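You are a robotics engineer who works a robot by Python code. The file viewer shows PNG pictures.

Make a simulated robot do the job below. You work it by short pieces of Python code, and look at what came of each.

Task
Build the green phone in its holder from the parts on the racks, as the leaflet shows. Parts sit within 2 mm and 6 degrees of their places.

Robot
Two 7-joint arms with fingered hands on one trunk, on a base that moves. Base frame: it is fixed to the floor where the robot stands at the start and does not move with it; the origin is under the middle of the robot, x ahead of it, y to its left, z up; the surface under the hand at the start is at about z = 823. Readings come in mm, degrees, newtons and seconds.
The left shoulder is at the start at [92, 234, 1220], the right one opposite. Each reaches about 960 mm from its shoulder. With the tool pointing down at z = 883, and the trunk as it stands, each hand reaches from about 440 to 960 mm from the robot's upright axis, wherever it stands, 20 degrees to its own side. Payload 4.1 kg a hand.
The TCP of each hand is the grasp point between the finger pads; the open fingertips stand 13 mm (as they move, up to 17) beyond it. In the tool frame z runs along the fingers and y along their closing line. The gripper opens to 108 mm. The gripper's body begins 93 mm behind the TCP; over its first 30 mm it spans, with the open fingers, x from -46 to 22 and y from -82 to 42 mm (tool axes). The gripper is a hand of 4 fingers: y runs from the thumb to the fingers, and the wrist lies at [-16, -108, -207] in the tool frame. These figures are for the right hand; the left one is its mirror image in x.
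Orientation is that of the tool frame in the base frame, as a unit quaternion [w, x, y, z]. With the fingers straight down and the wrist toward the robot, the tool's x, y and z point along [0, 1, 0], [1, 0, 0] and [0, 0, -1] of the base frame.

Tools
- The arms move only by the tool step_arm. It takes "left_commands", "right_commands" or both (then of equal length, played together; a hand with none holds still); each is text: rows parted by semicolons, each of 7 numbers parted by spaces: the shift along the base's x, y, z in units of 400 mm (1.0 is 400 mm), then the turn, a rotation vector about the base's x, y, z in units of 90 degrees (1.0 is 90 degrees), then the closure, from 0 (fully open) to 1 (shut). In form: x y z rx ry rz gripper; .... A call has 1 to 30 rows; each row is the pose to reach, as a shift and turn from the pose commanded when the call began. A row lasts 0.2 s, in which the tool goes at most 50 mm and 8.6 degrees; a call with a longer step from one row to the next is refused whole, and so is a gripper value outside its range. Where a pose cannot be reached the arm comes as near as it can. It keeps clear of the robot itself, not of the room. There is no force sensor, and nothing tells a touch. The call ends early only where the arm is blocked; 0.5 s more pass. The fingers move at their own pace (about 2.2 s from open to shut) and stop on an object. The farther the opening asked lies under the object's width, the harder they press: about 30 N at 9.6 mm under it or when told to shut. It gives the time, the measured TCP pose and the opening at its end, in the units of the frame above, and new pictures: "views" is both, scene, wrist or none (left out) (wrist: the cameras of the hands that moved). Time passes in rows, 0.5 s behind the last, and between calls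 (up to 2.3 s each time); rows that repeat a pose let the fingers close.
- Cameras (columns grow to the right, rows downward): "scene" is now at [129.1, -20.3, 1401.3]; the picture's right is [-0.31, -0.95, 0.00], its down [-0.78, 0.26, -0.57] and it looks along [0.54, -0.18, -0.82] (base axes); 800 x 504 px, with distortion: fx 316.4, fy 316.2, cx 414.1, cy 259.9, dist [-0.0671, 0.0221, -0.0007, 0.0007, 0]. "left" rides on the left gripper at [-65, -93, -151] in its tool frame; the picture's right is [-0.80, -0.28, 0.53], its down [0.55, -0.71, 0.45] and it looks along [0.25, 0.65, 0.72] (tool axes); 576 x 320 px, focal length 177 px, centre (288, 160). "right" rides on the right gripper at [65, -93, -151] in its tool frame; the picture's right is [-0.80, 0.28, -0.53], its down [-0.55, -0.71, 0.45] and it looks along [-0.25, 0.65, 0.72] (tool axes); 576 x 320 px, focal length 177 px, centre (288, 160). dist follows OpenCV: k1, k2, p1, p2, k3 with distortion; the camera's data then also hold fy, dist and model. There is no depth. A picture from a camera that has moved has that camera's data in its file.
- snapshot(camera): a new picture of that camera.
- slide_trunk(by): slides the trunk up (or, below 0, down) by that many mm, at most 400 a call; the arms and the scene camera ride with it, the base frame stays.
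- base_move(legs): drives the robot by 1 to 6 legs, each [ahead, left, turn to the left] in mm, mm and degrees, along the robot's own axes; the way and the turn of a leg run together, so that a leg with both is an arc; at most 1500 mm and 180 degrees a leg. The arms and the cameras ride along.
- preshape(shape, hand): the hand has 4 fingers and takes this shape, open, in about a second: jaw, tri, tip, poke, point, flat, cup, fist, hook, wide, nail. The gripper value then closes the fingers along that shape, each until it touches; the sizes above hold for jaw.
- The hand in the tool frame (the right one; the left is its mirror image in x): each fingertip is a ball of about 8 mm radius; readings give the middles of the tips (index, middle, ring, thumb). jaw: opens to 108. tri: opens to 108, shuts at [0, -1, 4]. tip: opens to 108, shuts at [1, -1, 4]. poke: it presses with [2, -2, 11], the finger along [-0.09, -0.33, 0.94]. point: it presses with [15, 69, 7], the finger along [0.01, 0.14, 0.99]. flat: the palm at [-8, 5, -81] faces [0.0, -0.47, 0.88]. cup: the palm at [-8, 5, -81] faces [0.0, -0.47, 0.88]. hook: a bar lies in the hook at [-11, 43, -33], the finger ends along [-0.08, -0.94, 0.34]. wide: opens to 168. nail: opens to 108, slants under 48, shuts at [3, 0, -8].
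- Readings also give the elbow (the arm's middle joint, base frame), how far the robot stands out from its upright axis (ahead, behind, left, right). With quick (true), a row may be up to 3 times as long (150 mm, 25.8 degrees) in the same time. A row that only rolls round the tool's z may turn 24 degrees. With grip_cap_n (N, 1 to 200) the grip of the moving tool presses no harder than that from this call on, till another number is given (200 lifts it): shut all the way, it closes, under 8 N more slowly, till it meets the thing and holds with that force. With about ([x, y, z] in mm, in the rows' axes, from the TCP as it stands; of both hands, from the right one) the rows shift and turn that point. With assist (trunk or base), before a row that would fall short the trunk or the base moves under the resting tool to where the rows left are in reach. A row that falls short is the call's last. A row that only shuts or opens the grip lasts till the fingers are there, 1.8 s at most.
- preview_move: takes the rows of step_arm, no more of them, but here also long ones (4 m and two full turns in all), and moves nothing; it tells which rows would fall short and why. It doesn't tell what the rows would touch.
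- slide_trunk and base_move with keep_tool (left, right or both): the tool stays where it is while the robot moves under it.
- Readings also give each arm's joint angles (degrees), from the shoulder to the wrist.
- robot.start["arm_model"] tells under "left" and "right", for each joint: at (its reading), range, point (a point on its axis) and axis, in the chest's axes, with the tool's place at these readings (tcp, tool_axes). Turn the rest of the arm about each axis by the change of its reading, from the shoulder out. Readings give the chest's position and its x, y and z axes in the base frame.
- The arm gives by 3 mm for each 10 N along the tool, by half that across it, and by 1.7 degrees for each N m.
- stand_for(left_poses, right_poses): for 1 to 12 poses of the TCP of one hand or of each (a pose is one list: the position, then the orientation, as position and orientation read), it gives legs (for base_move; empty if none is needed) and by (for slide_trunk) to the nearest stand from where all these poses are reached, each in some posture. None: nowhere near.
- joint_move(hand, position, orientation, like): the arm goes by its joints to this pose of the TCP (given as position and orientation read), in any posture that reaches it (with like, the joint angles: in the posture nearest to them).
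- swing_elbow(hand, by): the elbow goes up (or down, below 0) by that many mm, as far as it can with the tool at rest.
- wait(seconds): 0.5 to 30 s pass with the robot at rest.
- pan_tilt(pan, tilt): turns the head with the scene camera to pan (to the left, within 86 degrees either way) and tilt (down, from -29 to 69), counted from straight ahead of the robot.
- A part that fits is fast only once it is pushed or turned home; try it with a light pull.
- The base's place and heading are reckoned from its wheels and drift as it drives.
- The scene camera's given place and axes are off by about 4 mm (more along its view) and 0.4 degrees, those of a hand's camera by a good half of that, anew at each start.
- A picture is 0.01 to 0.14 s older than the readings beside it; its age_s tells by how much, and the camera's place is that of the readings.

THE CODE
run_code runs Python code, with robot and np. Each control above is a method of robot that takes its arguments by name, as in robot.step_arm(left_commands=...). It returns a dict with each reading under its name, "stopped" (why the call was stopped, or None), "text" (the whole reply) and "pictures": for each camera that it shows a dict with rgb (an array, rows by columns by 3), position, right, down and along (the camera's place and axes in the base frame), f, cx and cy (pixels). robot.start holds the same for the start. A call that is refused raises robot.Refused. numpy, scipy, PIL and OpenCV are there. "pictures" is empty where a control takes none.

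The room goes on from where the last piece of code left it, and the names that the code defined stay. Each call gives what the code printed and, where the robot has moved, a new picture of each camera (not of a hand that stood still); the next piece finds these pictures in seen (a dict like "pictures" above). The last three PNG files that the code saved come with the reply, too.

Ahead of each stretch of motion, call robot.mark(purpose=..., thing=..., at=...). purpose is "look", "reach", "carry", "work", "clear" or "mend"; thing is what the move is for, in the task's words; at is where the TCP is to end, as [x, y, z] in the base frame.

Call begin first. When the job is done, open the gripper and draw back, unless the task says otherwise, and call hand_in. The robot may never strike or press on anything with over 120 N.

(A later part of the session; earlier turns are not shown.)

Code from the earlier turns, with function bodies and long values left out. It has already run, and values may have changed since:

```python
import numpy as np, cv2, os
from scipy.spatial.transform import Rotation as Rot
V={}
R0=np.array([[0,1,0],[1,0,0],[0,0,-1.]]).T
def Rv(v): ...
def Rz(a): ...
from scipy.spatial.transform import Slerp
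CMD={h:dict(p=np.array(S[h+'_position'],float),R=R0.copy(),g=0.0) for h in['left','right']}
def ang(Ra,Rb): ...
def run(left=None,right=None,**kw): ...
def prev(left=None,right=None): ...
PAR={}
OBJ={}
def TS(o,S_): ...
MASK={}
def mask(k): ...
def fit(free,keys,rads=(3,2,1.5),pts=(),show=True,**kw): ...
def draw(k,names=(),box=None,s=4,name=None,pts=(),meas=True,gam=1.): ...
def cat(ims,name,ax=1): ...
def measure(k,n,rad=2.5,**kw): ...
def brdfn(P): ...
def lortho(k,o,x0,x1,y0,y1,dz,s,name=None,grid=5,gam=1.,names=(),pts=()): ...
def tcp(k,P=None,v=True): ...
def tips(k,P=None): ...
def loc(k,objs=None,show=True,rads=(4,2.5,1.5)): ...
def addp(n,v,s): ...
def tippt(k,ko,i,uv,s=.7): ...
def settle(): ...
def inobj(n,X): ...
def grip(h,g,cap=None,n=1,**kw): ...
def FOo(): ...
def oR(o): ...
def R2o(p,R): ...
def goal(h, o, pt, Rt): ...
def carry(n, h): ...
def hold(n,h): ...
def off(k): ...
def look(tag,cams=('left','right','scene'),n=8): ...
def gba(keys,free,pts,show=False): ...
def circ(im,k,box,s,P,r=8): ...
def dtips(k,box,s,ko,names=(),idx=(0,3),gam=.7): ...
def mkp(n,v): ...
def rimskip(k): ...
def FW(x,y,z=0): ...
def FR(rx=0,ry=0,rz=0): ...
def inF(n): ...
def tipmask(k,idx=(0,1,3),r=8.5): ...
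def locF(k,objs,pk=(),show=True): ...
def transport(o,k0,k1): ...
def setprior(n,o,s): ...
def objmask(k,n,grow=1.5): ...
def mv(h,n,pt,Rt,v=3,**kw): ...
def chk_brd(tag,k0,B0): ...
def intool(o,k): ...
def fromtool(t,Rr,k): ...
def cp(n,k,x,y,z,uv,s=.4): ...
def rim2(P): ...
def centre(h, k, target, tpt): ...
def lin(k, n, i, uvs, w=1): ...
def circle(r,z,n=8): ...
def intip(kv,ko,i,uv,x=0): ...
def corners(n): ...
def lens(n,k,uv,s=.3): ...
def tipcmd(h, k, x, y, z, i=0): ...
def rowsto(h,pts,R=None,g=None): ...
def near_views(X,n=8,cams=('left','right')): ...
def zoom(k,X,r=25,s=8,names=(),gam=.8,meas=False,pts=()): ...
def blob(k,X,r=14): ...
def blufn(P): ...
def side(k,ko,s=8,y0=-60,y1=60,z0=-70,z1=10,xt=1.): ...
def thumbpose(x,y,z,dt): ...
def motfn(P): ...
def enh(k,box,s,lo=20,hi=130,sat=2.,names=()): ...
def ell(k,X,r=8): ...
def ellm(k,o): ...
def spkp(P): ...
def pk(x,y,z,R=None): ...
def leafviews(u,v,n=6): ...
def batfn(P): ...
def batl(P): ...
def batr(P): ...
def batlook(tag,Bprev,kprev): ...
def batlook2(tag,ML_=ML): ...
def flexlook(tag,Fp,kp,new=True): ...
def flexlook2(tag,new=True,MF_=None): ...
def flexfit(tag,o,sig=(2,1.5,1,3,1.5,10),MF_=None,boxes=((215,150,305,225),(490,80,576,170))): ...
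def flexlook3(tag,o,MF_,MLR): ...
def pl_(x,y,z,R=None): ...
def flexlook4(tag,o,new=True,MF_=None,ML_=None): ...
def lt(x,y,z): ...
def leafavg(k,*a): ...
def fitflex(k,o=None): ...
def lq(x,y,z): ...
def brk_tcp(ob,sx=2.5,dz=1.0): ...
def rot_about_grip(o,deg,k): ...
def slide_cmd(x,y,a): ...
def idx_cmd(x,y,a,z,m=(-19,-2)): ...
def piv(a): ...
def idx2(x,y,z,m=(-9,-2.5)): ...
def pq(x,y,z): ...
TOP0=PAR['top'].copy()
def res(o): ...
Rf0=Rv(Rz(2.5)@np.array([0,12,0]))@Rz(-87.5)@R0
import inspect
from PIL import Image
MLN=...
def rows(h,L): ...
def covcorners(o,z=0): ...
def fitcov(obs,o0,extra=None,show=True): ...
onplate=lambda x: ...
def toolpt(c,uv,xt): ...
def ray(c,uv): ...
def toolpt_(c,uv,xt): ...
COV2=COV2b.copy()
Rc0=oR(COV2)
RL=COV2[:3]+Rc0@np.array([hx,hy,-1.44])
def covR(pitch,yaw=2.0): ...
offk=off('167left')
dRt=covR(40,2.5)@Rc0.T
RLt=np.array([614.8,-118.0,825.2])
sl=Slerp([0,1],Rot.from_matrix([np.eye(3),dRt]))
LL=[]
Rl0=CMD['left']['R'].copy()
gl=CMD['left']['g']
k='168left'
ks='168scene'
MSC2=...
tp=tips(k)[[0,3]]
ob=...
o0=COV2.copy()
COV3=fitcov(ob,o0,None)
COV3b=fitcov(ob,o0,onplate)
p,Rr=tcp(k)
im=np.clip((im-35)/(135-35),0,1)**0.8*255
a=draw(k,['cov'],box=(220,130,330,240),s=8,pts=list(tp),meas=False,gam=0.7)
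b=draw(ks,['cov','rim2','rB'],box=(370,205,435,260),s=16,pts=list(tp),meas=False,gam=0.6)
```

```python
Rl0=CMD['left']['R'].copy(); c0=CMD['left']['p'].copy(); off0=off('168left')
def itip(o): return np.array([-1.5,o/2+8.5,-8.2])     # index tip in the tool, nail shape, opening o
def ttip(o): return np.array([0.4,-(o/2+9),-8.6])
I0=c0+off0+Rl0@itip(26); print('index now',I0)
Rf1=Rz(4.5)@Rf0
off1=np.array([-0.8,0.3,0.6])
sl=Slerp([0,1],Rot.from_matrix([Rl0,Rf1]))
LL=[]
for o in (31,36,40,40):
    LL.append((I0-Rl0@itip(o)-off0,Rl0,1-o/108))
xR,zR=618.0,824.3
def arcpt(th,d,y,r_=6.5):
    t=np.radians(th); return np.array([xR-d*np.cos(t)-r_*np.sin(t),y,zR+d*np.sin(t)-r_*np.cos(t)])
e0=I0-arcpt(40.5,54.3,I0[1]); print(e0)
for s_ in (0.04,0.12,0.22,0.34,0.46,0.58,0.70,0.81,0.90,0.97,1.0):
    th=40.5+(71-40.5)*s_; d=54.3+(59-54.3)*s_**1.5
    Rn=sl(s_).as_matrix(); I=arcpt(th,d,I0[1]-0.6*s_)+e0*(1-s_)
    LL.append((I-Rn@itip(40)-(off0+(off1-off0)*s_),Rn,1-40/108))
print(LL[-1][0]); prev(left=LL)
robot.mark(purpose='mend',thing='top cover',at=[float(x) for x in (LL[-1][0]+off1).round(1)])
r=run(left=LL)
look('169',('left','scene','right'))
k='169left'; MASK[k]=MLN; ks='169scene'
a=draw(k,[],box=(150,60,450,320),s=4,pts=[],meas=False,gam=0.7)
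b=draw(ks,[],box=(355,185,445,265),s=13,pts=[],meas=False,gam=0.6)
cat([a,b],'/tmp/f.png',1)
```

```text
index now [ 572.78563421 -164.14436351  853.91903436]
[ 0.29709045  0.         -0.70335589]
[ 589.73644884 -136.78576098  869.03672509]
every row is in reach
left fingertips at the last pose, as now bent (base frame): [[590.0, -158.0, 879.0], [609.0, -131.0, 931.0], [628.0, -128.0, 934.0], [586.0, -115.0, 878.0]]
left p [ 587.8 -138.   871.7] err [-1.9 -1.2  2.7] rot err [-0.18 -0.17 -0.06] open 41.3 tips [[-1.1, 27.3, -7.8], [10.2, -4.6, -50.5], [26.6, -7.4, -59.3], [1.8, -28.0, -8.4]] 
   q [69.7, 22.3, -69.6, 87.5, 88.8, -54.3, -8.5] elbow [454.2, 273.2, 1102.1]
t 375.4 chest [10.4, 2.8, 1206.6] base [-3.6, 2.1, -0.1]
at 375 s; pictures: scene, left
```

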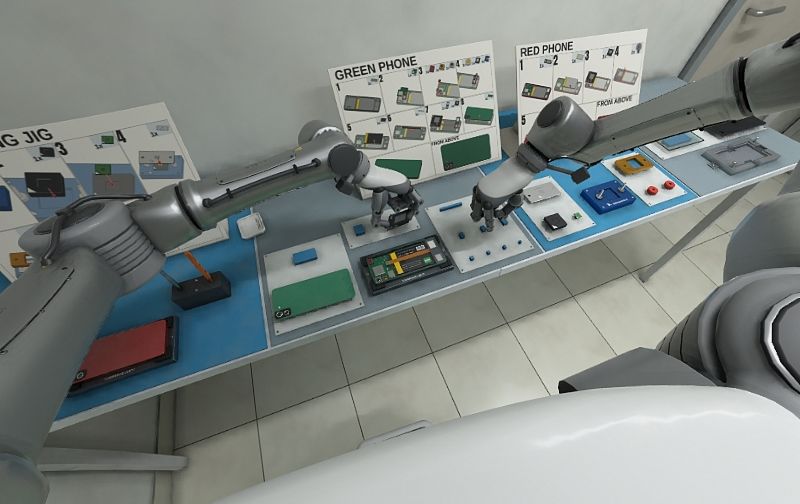

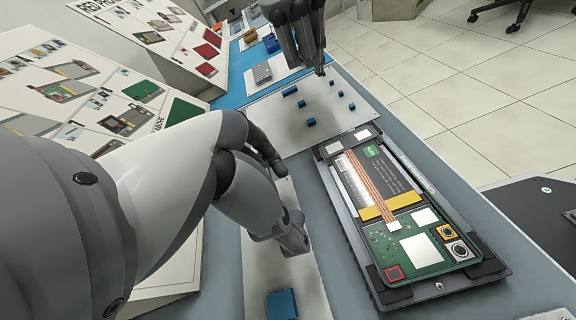

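View /tmp/f.png

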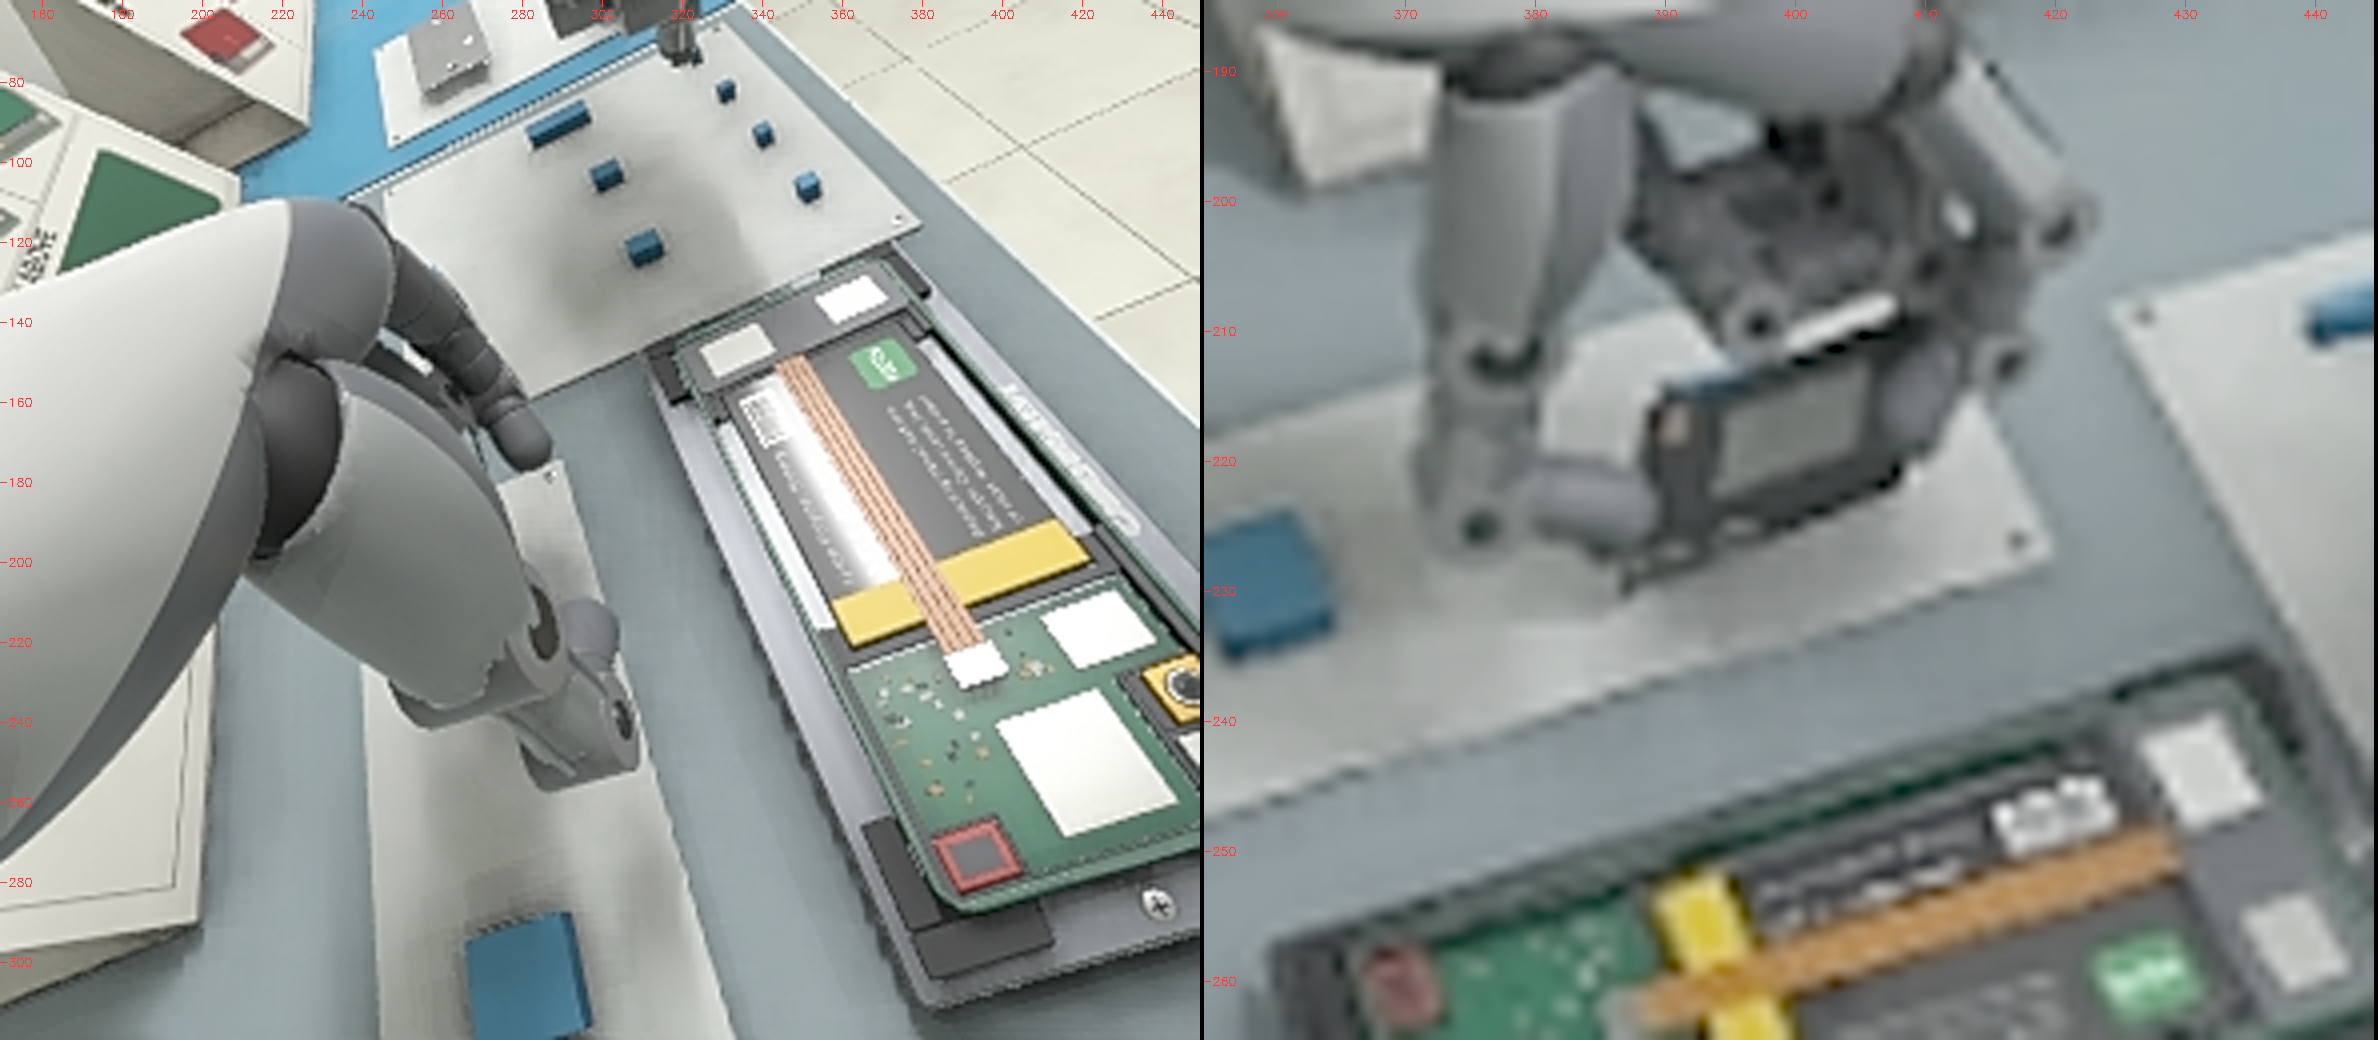

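```python
MSC3=[[(200,100),(440,100),(426,205),(419,218),(410,225),(386,233),(370,230),(369,190),(330,190),(200,300)],[(465,150),(540,150),(540,240),(465,240)]]
MASK[ks]=MSC3
locF(k,['rA','rB','rC','rim2','batl','brkl']); locF(ks,['rA','rB','rC','rim2','batl','brkl'])
tp=tips(k)[[0,3]]; print(tcp(k)[0],off(k)); print(tp)
im=V[ks]['avg'].astype(float)[195:240,370:425]
im=np.clip((im-20)/(190-20),0,1)**0.8*255
a=draw(ks,[],box=(370,195,425,240),s=24,pts=list(tp),meas=False,gam=0.7,name='/tmp/g.png')
print(OBJ['top'][1], TOP0)
print(np.array(OBJ['top'][0](PAR) if False else 0))
```

```text
n 143 med px 0.097 out 0.0
  v_169left [-0.48 -0.26 -0.38  0.02 -0.05  0.21] +- [0.2  0.15 0.09 0.03 0.05 0.04]
n 119 med px 0.082 out 0.0
  v_169scene [ 0.18  0.45 -0.04 -0.03  0.02 -0.03] +- [0.52 0.5  0.34 0.04 0.04 0.03]
[ 588.43278309 -135.54655863  869.98099095] [-1.30366574  1.23920235  0.94426585]
[[ 592.33397232 -162.55754402  877.88841724]
 [ 588.50502949 -107.31097619  877.76216469]]
[('L', -1), ('L', -1), ('L', -1), ('L', -1), ('L', -1), ('L', -1), ('L', -1), ('L', -1), ('L', 1), ('L', 1), ('L', 1), ('L', 1)] [ 640.43956452 -133.79730143  833.85747516    6.63904946    0.10280579   -0.13156434]
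0
at 375 s; pictures: g.png
```

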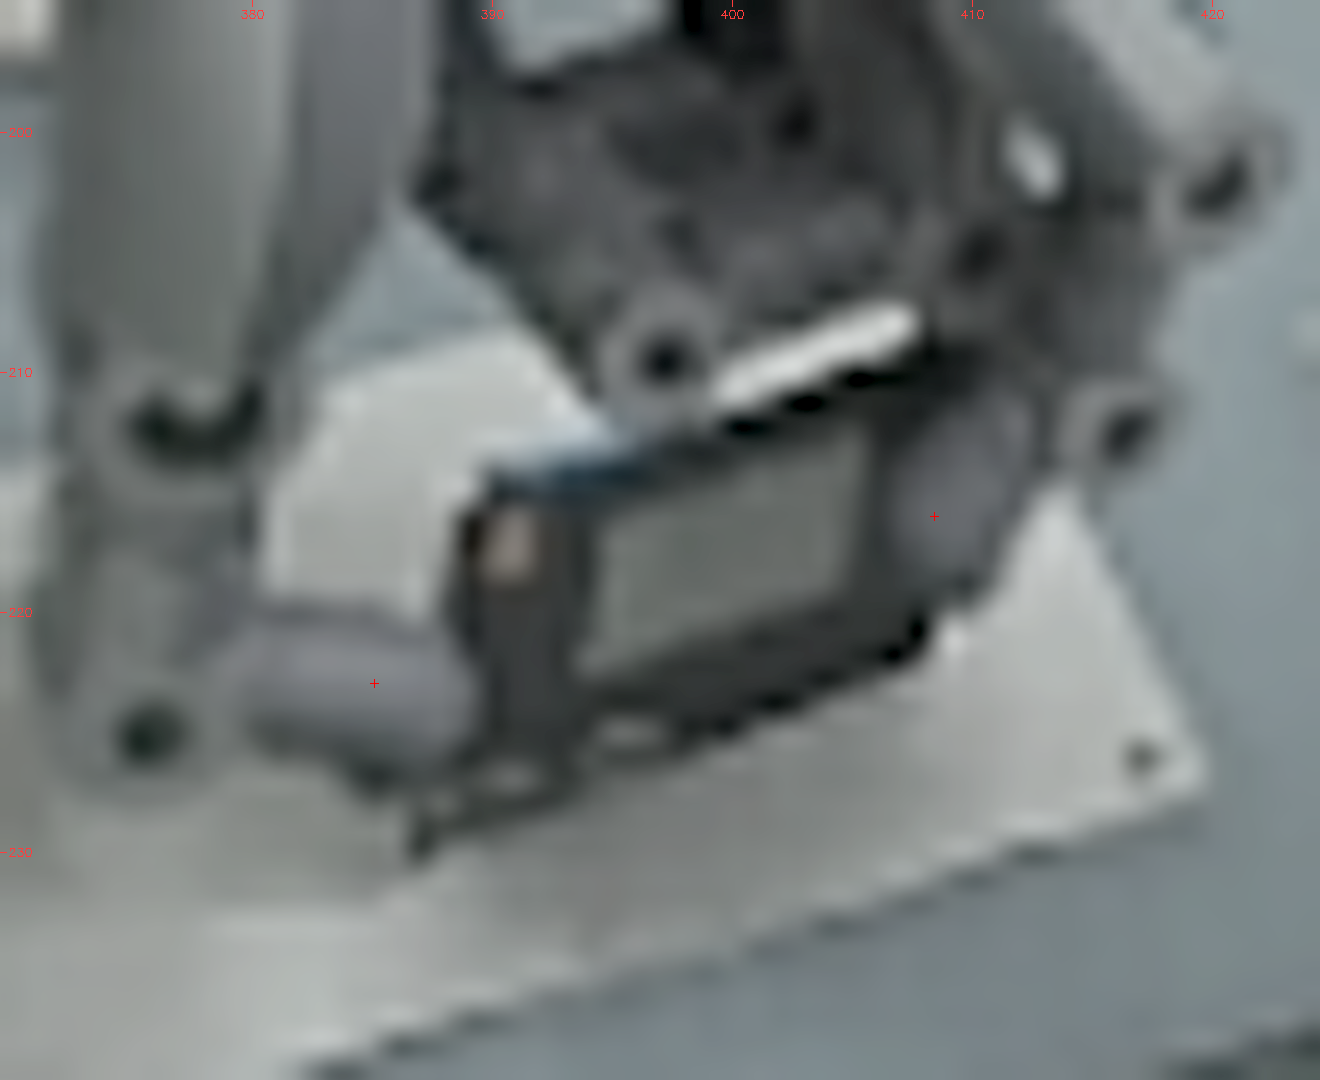

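```python
ob=[(ks,(0,1),[(391,215.0),(400,211.6),(407.3,208.8)]),(ks,(2,3),[(388,229.7),(398,225.7),(407.3,221.9)]),(ks,(0,3),[(388.6,216),(388.1,219.5),(386.5,229)])]
o0=np.array([606,-151,858,6,0,75.])
both=lambda x:list((covcorners(x,-1.44)[2:,2]-824.3)/0.4)
COV4=fitcov(ob,o0,both)
COV4b=fitcov(ob,o0,onplate)
for o in (COV4,COV4b): print('tips in cover',(oR(o).T@(tp-o[:3]).T).T.round(1))
PAR['cov']=COV4.copy()
p,Rr=tcp(k); print((Rr.T@(covcorners(COV4)-p).T).T.round(1))
a=draw(k,['cov'],box=(220,130,330,260),s=8,pts=list(tp),meas=False,gam=0.7)
b=draw(ks,['cov'],box=(370,195,425,240),s=20,pts=list(tp),meas=False,gam=0.7)
cat([a,b],'/tmp/h.png',1)
```

```text
[ 607.77 -143.46  857.92   10.85    0.33   74.79] +- [0.61 0.81 0.29 1.56 0.7  0.66] rms 0.27
[[ 593.6 -117.2  891.3]
 [ 604.2 -173.4  891. ]
 [ 621.9 -169.8  824.6]
 [ 611.3 -113.5  824.8]]
[ 607.09 -143.04  858.63   12.33    1.89   74.9 ] +- [0.87 0.95 0.7  2.2  1.71 0.66] rms 0.11
[[ 592.9 -117.5  892.6]
 [ 604.  -173.6  891.2]
 [ 621.3 -168.5  824.7]
 [ 610.1 -112.5  826.1]]
tips in cover [[-24.2 -15.8 -12.8]
 [-22.2  39.2  -6.7]]
tips in cover [[-23.7 -15.8 -12.5]
 [-20.5  39.1  -6.1]]
[[  2.7 -17.6 -22.4]
 [  6.4  39.5 -22.8]
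 [ 38.   38.   38.4]
 [ 34.4 -19.1  38.8]]
at 375 s; pictures: h.png
```

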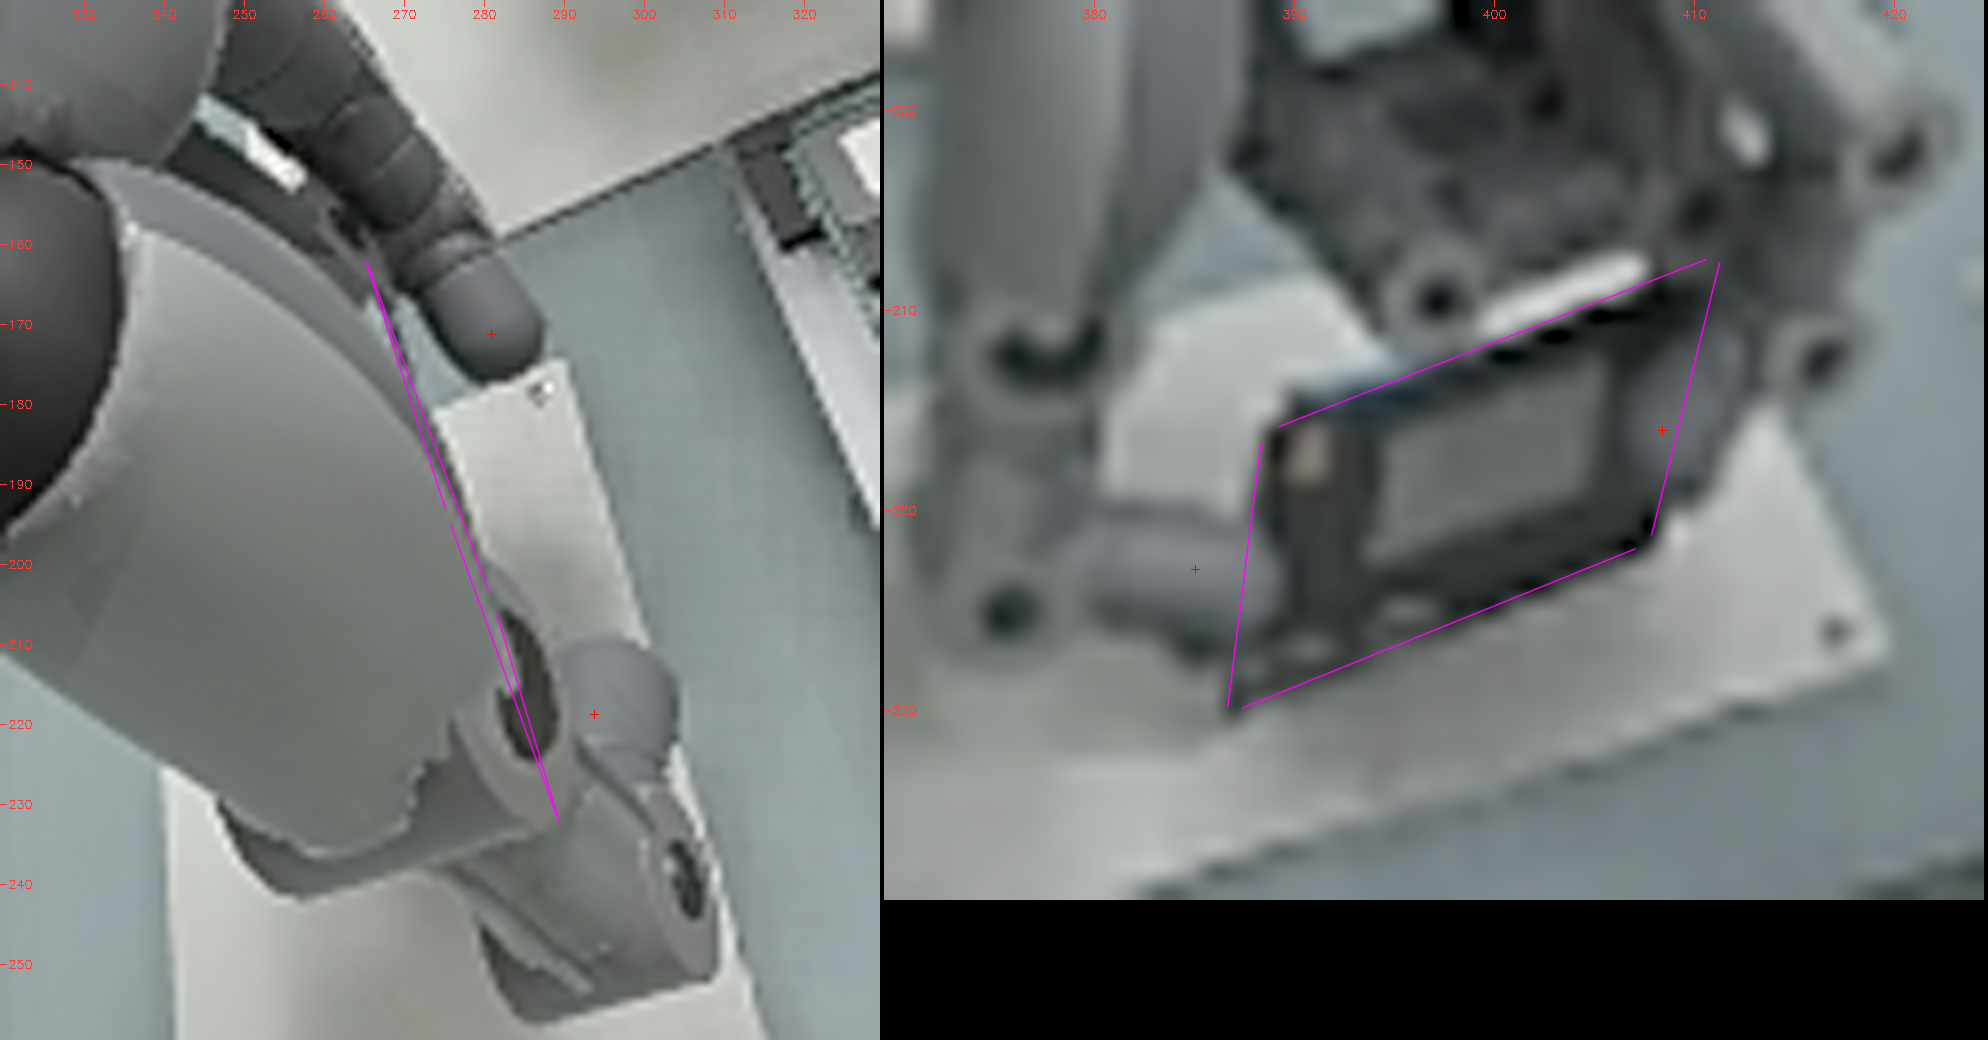

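```python
Rl0=CMD['left']['R'].copy(); c0=CMD['left']['p'].copy(); off0=off('169left'); g40=CMD['left']['g']
cb=covcorners(COV4,-1.44); Rm=(cb[2]+cb[3])/2; Rm[2]=824.3
ex=Rz(COV4[3])@np.array([1.,0,0]); ey=Rz(COV4[3])@np.array([0,1.,0]); ez=np.array([0,0,1.])
def covco(X):  # (angle of a plate leaning on a 7 mm ball at X, distance up the plate, y)
    v=X-Rm; a_,b_=-v@ex,v[2]; rr=np.hypot(a_,b_)
    return np.degrees(np.arctan2(b_,a_)+np.arcsin(7/rr)).round(1),np.sqrt(rr**2-49).round(1),(v@ey).round(1)
it=np.array([-1.1,27.3,-7.8]); tt=np.array([1.8,-28.0,-8.4]); dip=np.array([-1.1,43.,-15.])
D0=c0+off0+Rl0@dip
LL=[]
for yaw,dy,dx,dz in ((3,0,0,0.5),(7,0.5,0,1.2),(9,3,0,2),(9.5,7,1.5,2.3),(10,12,3.5,2.5),(11,17,5.5,2.5),(13,21.5,8.0,2.5),(15,24.5,10.5,2.5)):
    Rn=Rz(yaw)@Rl0; Dn=D0-ey*dy+ex*dx+ez*dz
    pn=Dn-Rn@dip
    print(yaw,dy,'index',covco(pn+Rn@it),'thumb',covco(pn+Rn@tt))
    LL.append((pn-off0,Rn,g40))
print('start index',covco(c0+off0+Rl0@it),'thumb',covco(c0+off0+Rl0@tt),'dip',covco(D0))
```

```text
3 0 index (np.float64(69.9), np.float64(60.1), np.float64(-16.0)) thumb (np.float64(73.3), np.float64(58.5), np.float64(39.2))
7 0.5 index (np.float64(69.1), np.float64(61.2), np.float64(-16.7)) thumb (np.float64(69.1), np.float64(61.3), np.float64(38.7))
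9 3 index (np.float64(68.9), np.float64(62.2), np.float64(-19.2)) thumb (np.float64(67.2), np.float64(63.2), np.float64(36.1))
9.5 7 index (np.float64(70.2), np.float64(61.9), np.float64(-23.3)) thumb (np.float64(68.1), np.float64(63.0), np.float64(32.1))
10 12 index (np.float64(71.9), np.float64(61.2), np.float64(-28.3)) thumb (np.float64(69.3), np.float64(62.5), np.float64(27.0))
11 17 index (np.float64(73.5), np.float64(60.5), np.float64(-33.4)) thumb (np.float64(70.0), np.float64(62.2), np.float64(21.9))
13 21.5 index (np.float64(75.3), np.float64(59.8), np.float64(-38.0)) thumb (np.float64(70.0), np.float64(62.2), np.float64(17.1))
15 24.5 index (np.float64(77.1), np.float64(59.1), np.float64(-41.1)) thumb (np.float64(70.0), np.float64(62.1), np.float64(13.7))
start index (np.float64(70.5), np.float64(59.3), np.float64(-16.0)) thumb (np.float64(76.8), np.float64(56.6), np.float64(39.0)) dip (np.float64(72.9), np.float64(65.6), np.float64(-31.7))
at 375 s; pictures: none, as the robot has not moved
```

```python
LL=[]
for yaw,dy,dx,dz in ((3,0,0,0),(7,0.5,0,0),(9,3,0,0),(9.5,7,1.5,0),(10,12,3.5,0),(11,17,6.5,0),(13,21.5,10.5,0),(15,24.5,14.5,0)):
    Rn=Rz(yaw)@Rl0; Dn=D0-ey*dy+ex*dx+ez*dz
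    pn=Dn-Rn@dip
    LL.append((pn-off0,Rn,g40))
print('index',covco(pn+Rn@it),'thumb',covco(pn+Rn@tt))
robot.mark(purpose='mend',thing='top cover',at=[float(x) for x in pn.round(1)])
r=run(left=LL)
look('170',('left','scene'))
k='170left'; MASK[k]=MLN; ks='170scene'
MASK[ks]=[[(200,100),(460,100),(450,205),(435,222),(410,225),(386,233),(370,230),(369,190),(330,190),(200,300)],[(465,150),(540,150),(540,240),(465,240)]]
locF(k,['rA','rB','rC','rim2','batl','brkl']); locF(ks,['rA','rB','rC','rim2','batl','brkl'])
tp=tips(k)[[0,3]]; print(tcp(k)[0],off(k)); print(tp, covco(tp[0]),covco(tp[1]))
a=draw(k,['cov'],box=(220,130,330,260),s=8,pts=list(tp),meas=False,gam=0.7)
b=draw(ks,['cov'],box=(375,190,440,240),s=20,pts=list(tp),meas=False,gam=0.7)
cat([a,b],'/tmp/a.png',1)
```

```text
index (np.float64(80.6), np.float64(55.4), np.float64(-41.1)) thumb (np.float64(72.9), np.float64(58.2), np.float64(13.7))
left p [ 595.5 -162.3  869.9] err [-2.4 -0.9  0.9] rot err [-0.09  0.38 -0.09] open 41.3 tips [[-1.1, 27.3, -7.8], [10.2, -4.6, -50.5], [26.6, -7.4, -59.3], [1.8, -28.0, -8.4]] 
   q [69.6, 21.1, -72.9, 89.7, 74.3, -49.0, 15.3] elbow [454.3, 269.1, 1099.4]
t 377.2 chest [8.7, 2.3, 1206.2] base [-3.6, 2.1, -0.1]
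n 152 med px 0.113 out 0.01
  v_170left [-0.25 -0.26  0.48  0.08 -0.07  0.12] +- [0.19 0.15 0.12 0.03 0.04 0.04]
n 112 med px 0.088 out 0.0
  v_170scene [ 0.2   0.37 -0.04 -0.02  0.01 -0.03] +- [0.52 0.51 0.35 0.04 0.04 0.03]
[ 596.95902971 -160.56834928  869.35460232] [-0.89568699  0.87698168  0.31787722]
[[ 607.76114591 -185.66129574  877.16474467]
 [ 589.77775885 -133.28329026  877.2130311 ]] (np.float64(80.9), np.float64(54.7), np.float64(-41.6)) (np.float64(73.1), np.float64(57.4), np.float64(13.3))
at 377 s; pictures: scene, left
```

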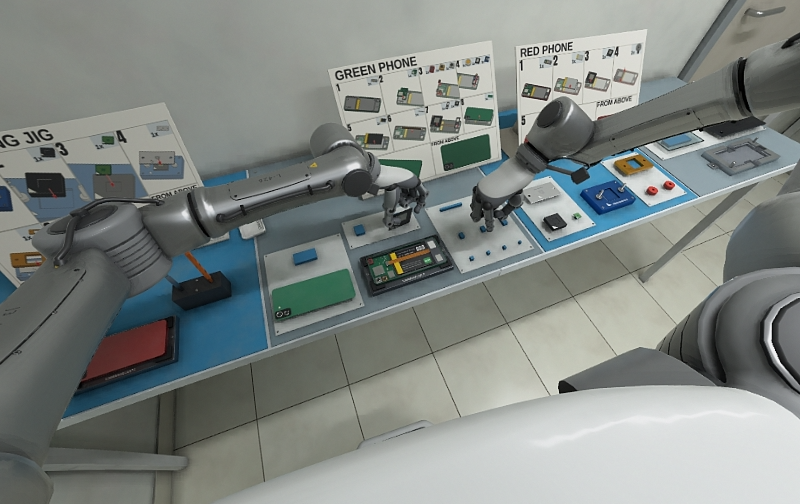

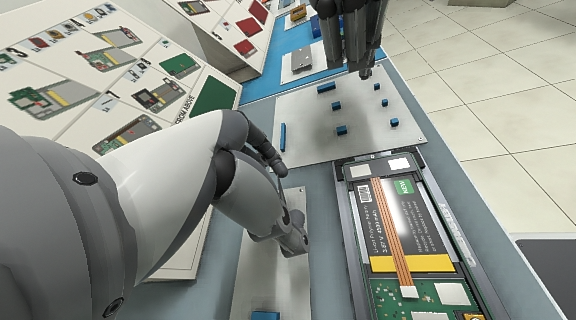

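View /tmp/a.png

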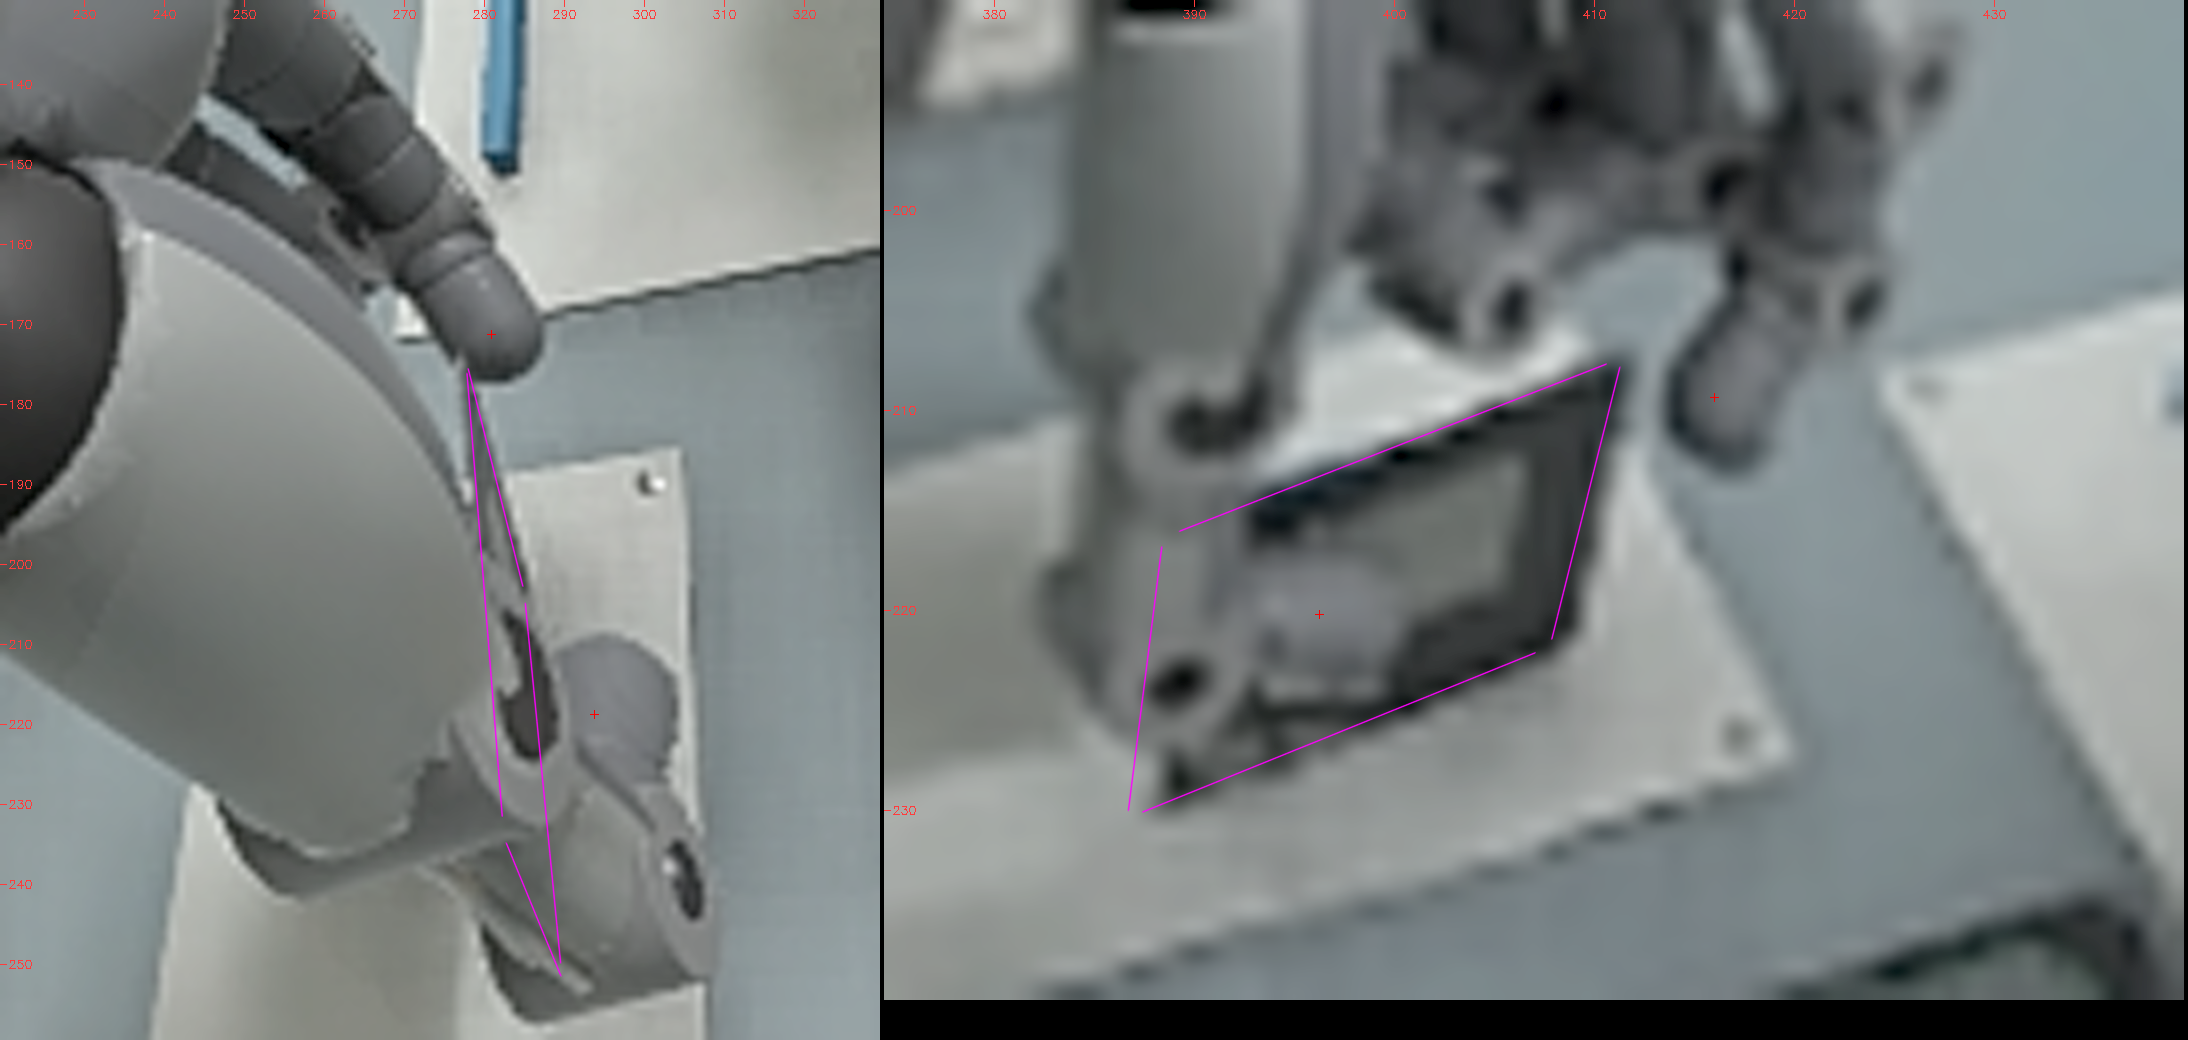

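```python
Rl0=CMD['left']['R'].copy(); c0=CMD['left']['p'].copy(); off0=off('170left')
T0_=c0+off0+Rl0@tt
def covpt(th,d,y,r_=7.):
    t=np.radians(th); return Rm+d*(-np.cos(t)*ex+np.sin(t)*ez)+r_*(-np.sin(t)*ex-np.cos(t)*ez)+y*ey
T1_=covpt(74.5,57.5,-1.5); print(T0_,T1_)
Rp=Rz(11)@Rv([0,-14,0])@R0; print(Rp.round(2))
sl=Slerp([0,1],Rot.from_matrix([Rl0,Rp])); print(ang(Rl0,Rp) if True else 0)
def tt_o(o): return np.array([np.interp(o,[0,17,41],[-2.4,-0.5,1.8]),-(np.interp(o,[0,17,41],[7.9,16.5,28])),-8.7])
LL=[]
ss=(0.02,0.07,0.15,0.24,0.33,0.42,0.51,0.60,0.69,0.78,0.86,0.93,0.98,1.0)
os_=(40,40,40,40,40,40,40,36,32,28,24,20,16,12)
for s_,o in zip(ss,os_):
    Rn=sl(s_).as_matrix(); u=np.clip((s_-0.1)/0.7,0,1); u=u*u*(3-2*u)
    Tn=T0_+(T1_-T0_)*u
    LL.append((Tn-Rn@tt_o(o+1)-off0,Rn,1-o/108))
    Ii=LL[-1][0]+off0+Rn@itip(o); v=oR(COV4).T@(Ii-COV4[:3])
    print(s_,o,'index in cover',v.round(1))
prev(left=LL)
```

```text
[ 589.72179374 -133.29340962  877.19680112] [ 593.82279352 -147.54111471  877.83808243]
[[-0.19  0.95  0.24]
 [ 0.98  0.19  0.05]
 [ 0.    0.24 -0.97]]
82.1980470970142
0.02 40 index in cover [-20.7 -42.4  -1.1]
0.07 40 index in cover [-19.9 -41.6   2.7]
0.15 40 index in cover [-18.7 -40.    8.6]
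0.24 40 index in cover [-17.6 -38.5  15.2]
0.33 40 index in cover [-16.9 -37.1  21.5]
0.42 40 index in cover [-16.5 -35.5  27.3]
0.51 40 index in cover [-16.5 -33.3  32.6]
0.6 36 index in cover [-17.1 -28.   34.2]
0.69 32 index in cover [-17.9 -22.4  34.4]
0.78 28 index in cover [-19.  -16.3  33.3]
0.86 24 index in cover [-20.  -10.5  31. ]
0.93 20 index in cover [-20.9  -6.   27.9]
0.98 16 index in cover [-21.6  -3.   24.2]
1.0 12 index in cover [-21.9  -1.7  20.2]
every row is in reach
left fingertips at the last pose, as now bent (base frame): [[633.0, -141.0, 889.0], [590.0, -138.0, 921.0], [582.0, -122.0, 929.0], [579.0, -150.0, 876.0]]
at 377 s; pictures: scene
```

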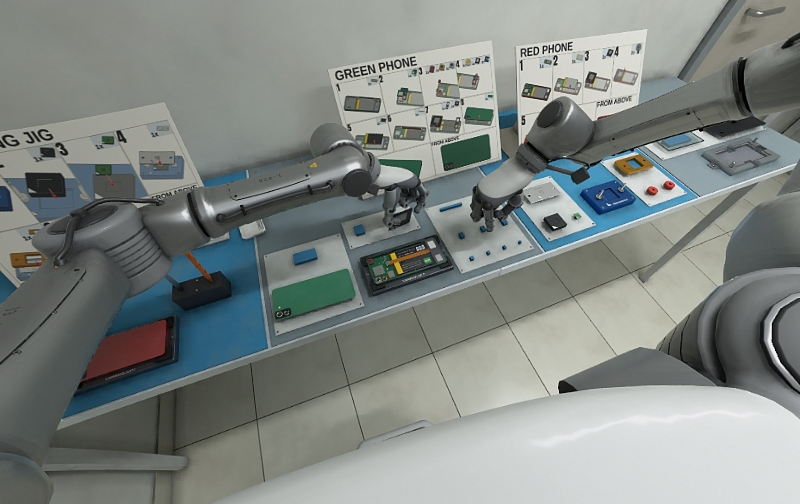

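```python
for o in (8,4):
    LL.append((T1_-Rp@tt_o(o+1)-off0,Rp,1-o/108))
pe=T1_-Rp@tt_o(2.5)-off0
LL+=[(pe,Rp,1.0)]*3
robot.mark(purpose='mend',thing='top cover',at=[float(x) for x in (pe+off0).round(1)])
r=run(left=LL,grip_cap_n=8)
look('171',('left','scene','right'))
k='171left'; MASK[k]=MLN; ks='171scene'
a=draw(k,[],box=(200,100,400,320),s=5,pts=[],meas=False,gam=0.7)
b=draw(ks,[],box=(360,180,450,260),s=13,pts=[],meas=False,gam=0.7)
cat([a,b],'/tmp/b.png',1)
```

```text
left p [ 604.  -145.6  872.7] err [-1.1 -1.4  1.4] rot err [ 0.29 -0.17  0.07] open 0.0 tips [[-3.7, 7.3, -8.1], [10.0, -4.1, -54.3], [27.1, -7.1, -63.6], [-3.1, -5.8, -8.9]] 
   q [58.2, 3.0, -76.1, 90.9, 4.9, -104.2, 98.0] elbow [403.5, 173.3, 1002.3]
t 381.5 chest [8.3, 1.2, 1205.8] base [-3.6, 2.1, -0.1]
at 381 s; pictures: scene, left
```

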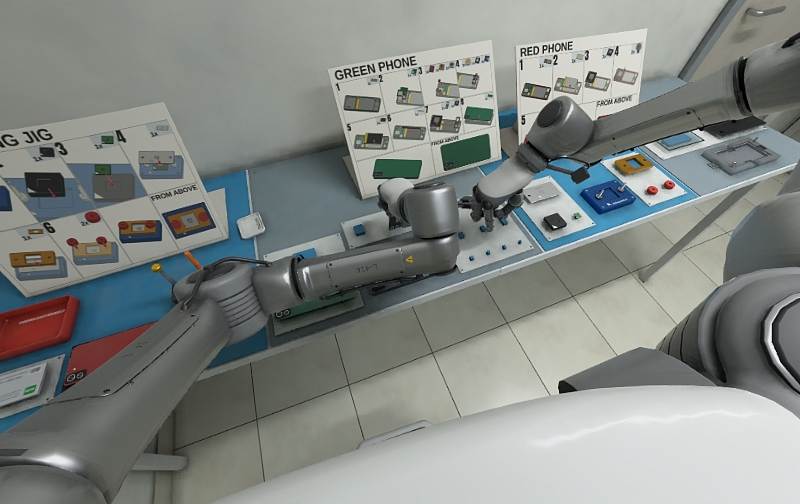

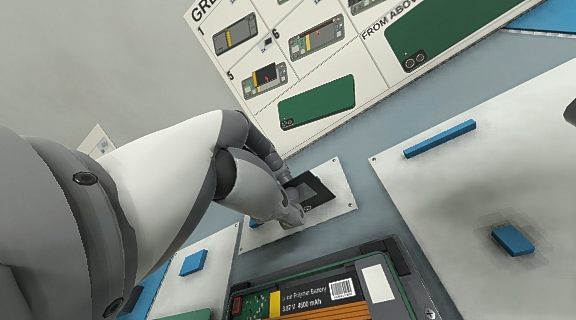

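View /tmp/b.png

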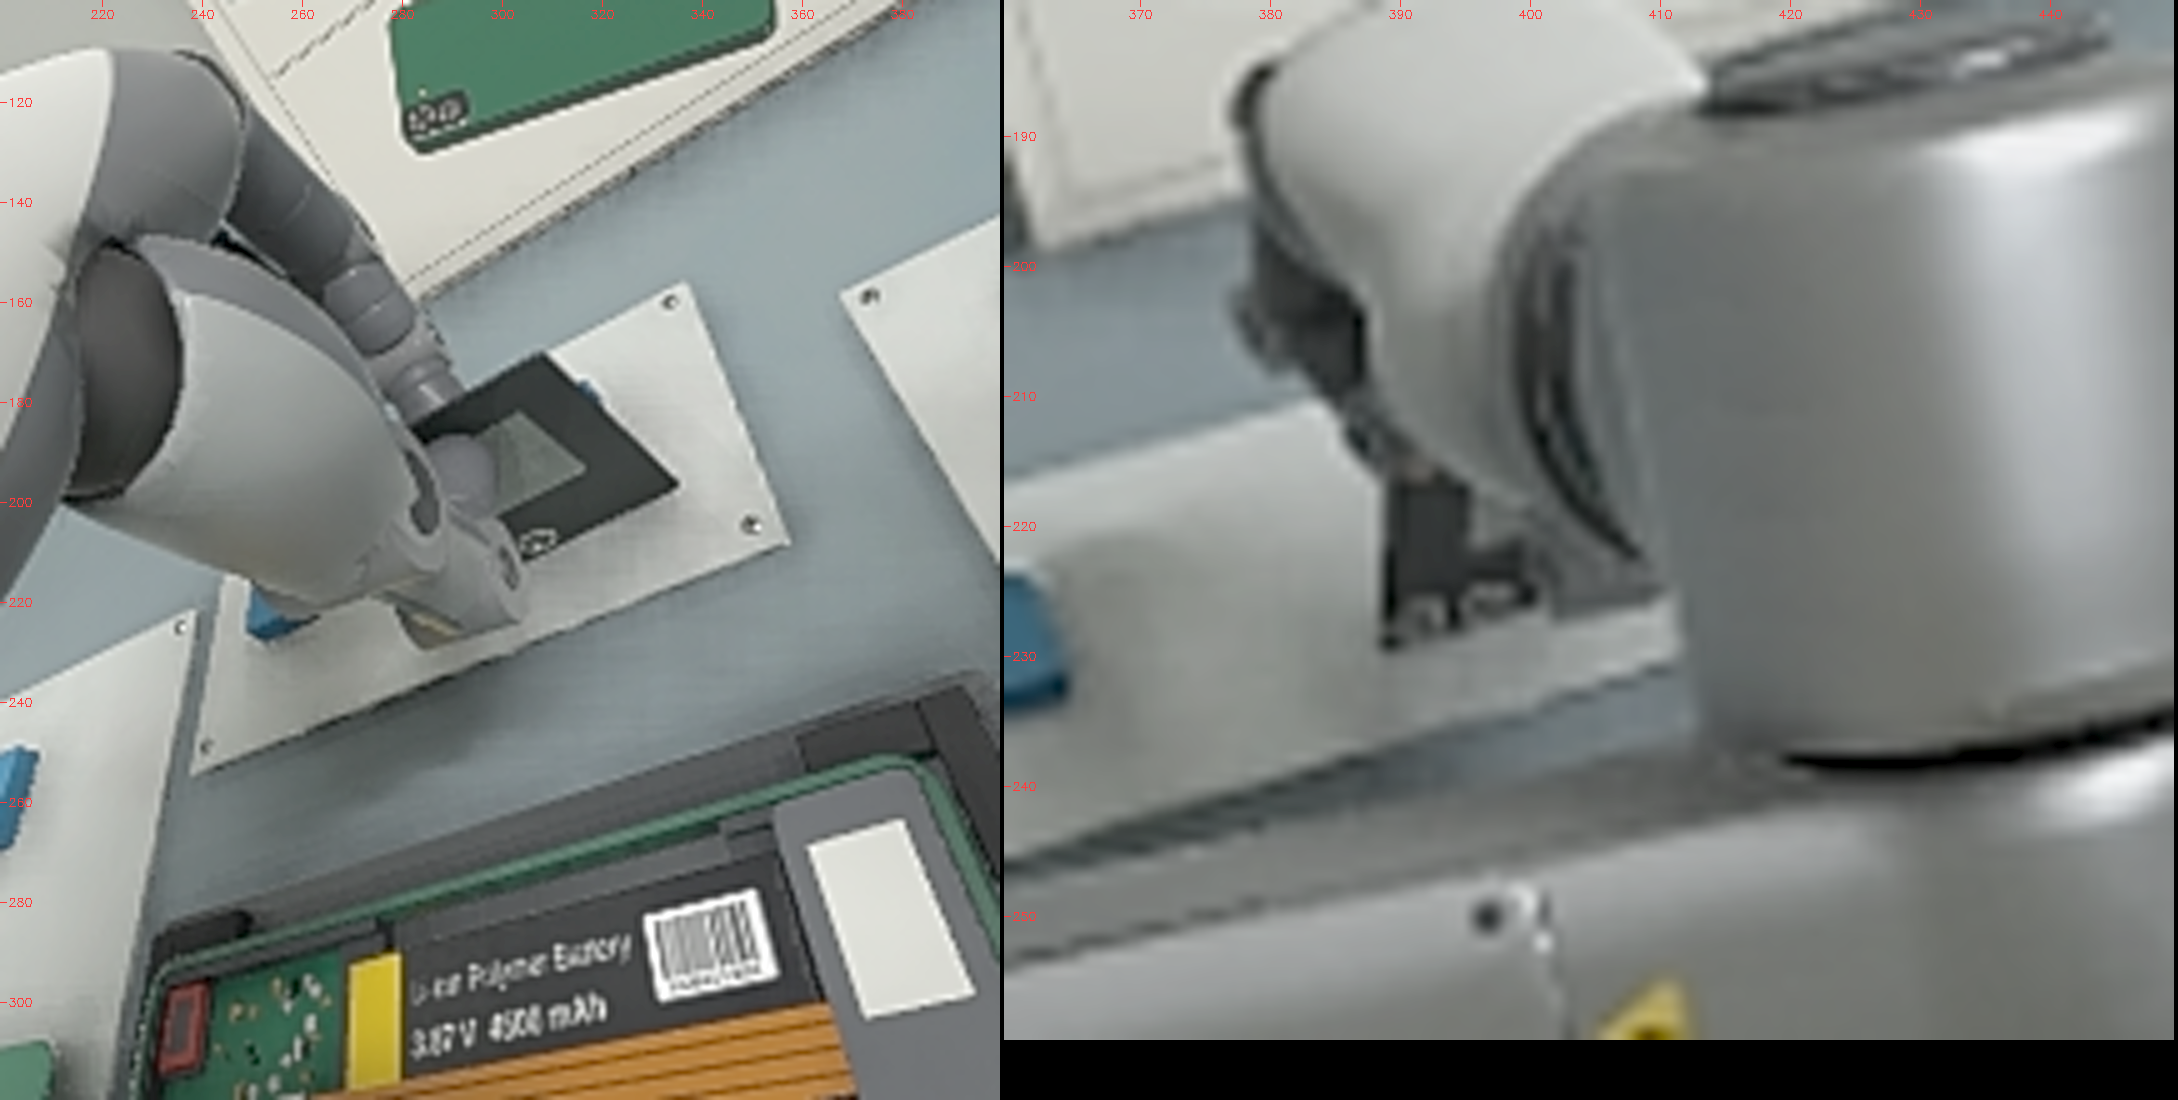

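```python
MLF=[[(0,120),(30,128),(60,138),(95,156),(130,135),(170,120),(222,106),(243,110),(252,124),(274,148),(292,168),(293,178),(284,182),(294,185),(301,192),(300,203),(306,212),(306,224),(286,232),(277,222),(262,226),(245,217),(210,203),(175,252),(140,282),(122,320),(0,320)],[(555,90),(576,90),(576,130),(555,130)]]
MASK[k]=MLF
locF(k,['rB','rC','rim2','batl','brkl'])
ob=[(k,(0,1),[(293,177.3),(306,170.5)]),(k,(1,2),[(310,171),(334,195.5)]),(k,(2,3),[(333,197.8),(307,211)])]
o0=np.array([607,-146,858,8,0,78.])
COV5=fitcov(ob,o0,onplate)
def cov2top(o):
    Rt_=oR(o)@Rv([0,180,0]); return np.array(R2o(o[:3]+oR(o)@np.array([0,0,-1.44]),Rt_))
print(np.round(cov2top(COV5),2), np.abs(oR(cov2top(COV5))-oR(COV5)@Rv([0,180,0])).max())
tp=tips(k)[[0,3]]; print(tcp(k)[0],off(k)); print('tips in cover',(oR(COV5).T@(tp-COV5[:3]).T).T.round(1))
PAR['cov']=COV5.copy(); PAR['top']=cov2top(COV5)
a=draw(k,['top'],box=(270,155,350,225),s=13,pts=list(tp),meas=False,gam=0.7,name='/tmp/c.png')
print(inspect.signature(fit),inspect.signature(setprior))
```

```text
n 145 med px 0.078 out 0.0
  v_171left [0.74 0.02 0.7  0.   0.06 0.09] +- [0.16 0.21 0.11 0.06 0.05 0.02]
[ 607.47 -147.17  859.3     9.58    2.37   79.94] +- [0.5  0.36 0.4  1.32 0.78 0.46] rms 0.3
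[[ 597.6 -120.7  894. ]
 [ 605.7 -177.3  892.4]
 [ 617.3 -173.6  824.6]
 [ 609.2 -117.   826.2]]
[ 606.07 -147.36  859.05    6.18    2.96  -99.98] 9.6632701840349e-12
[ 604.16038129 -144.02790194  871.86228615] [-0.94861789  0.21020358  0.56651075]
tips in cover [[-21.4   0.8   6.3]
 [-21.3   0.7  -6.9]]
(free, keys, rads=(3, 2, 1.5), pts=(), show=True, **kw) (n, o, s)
at 381 s; pictures: c.png
```

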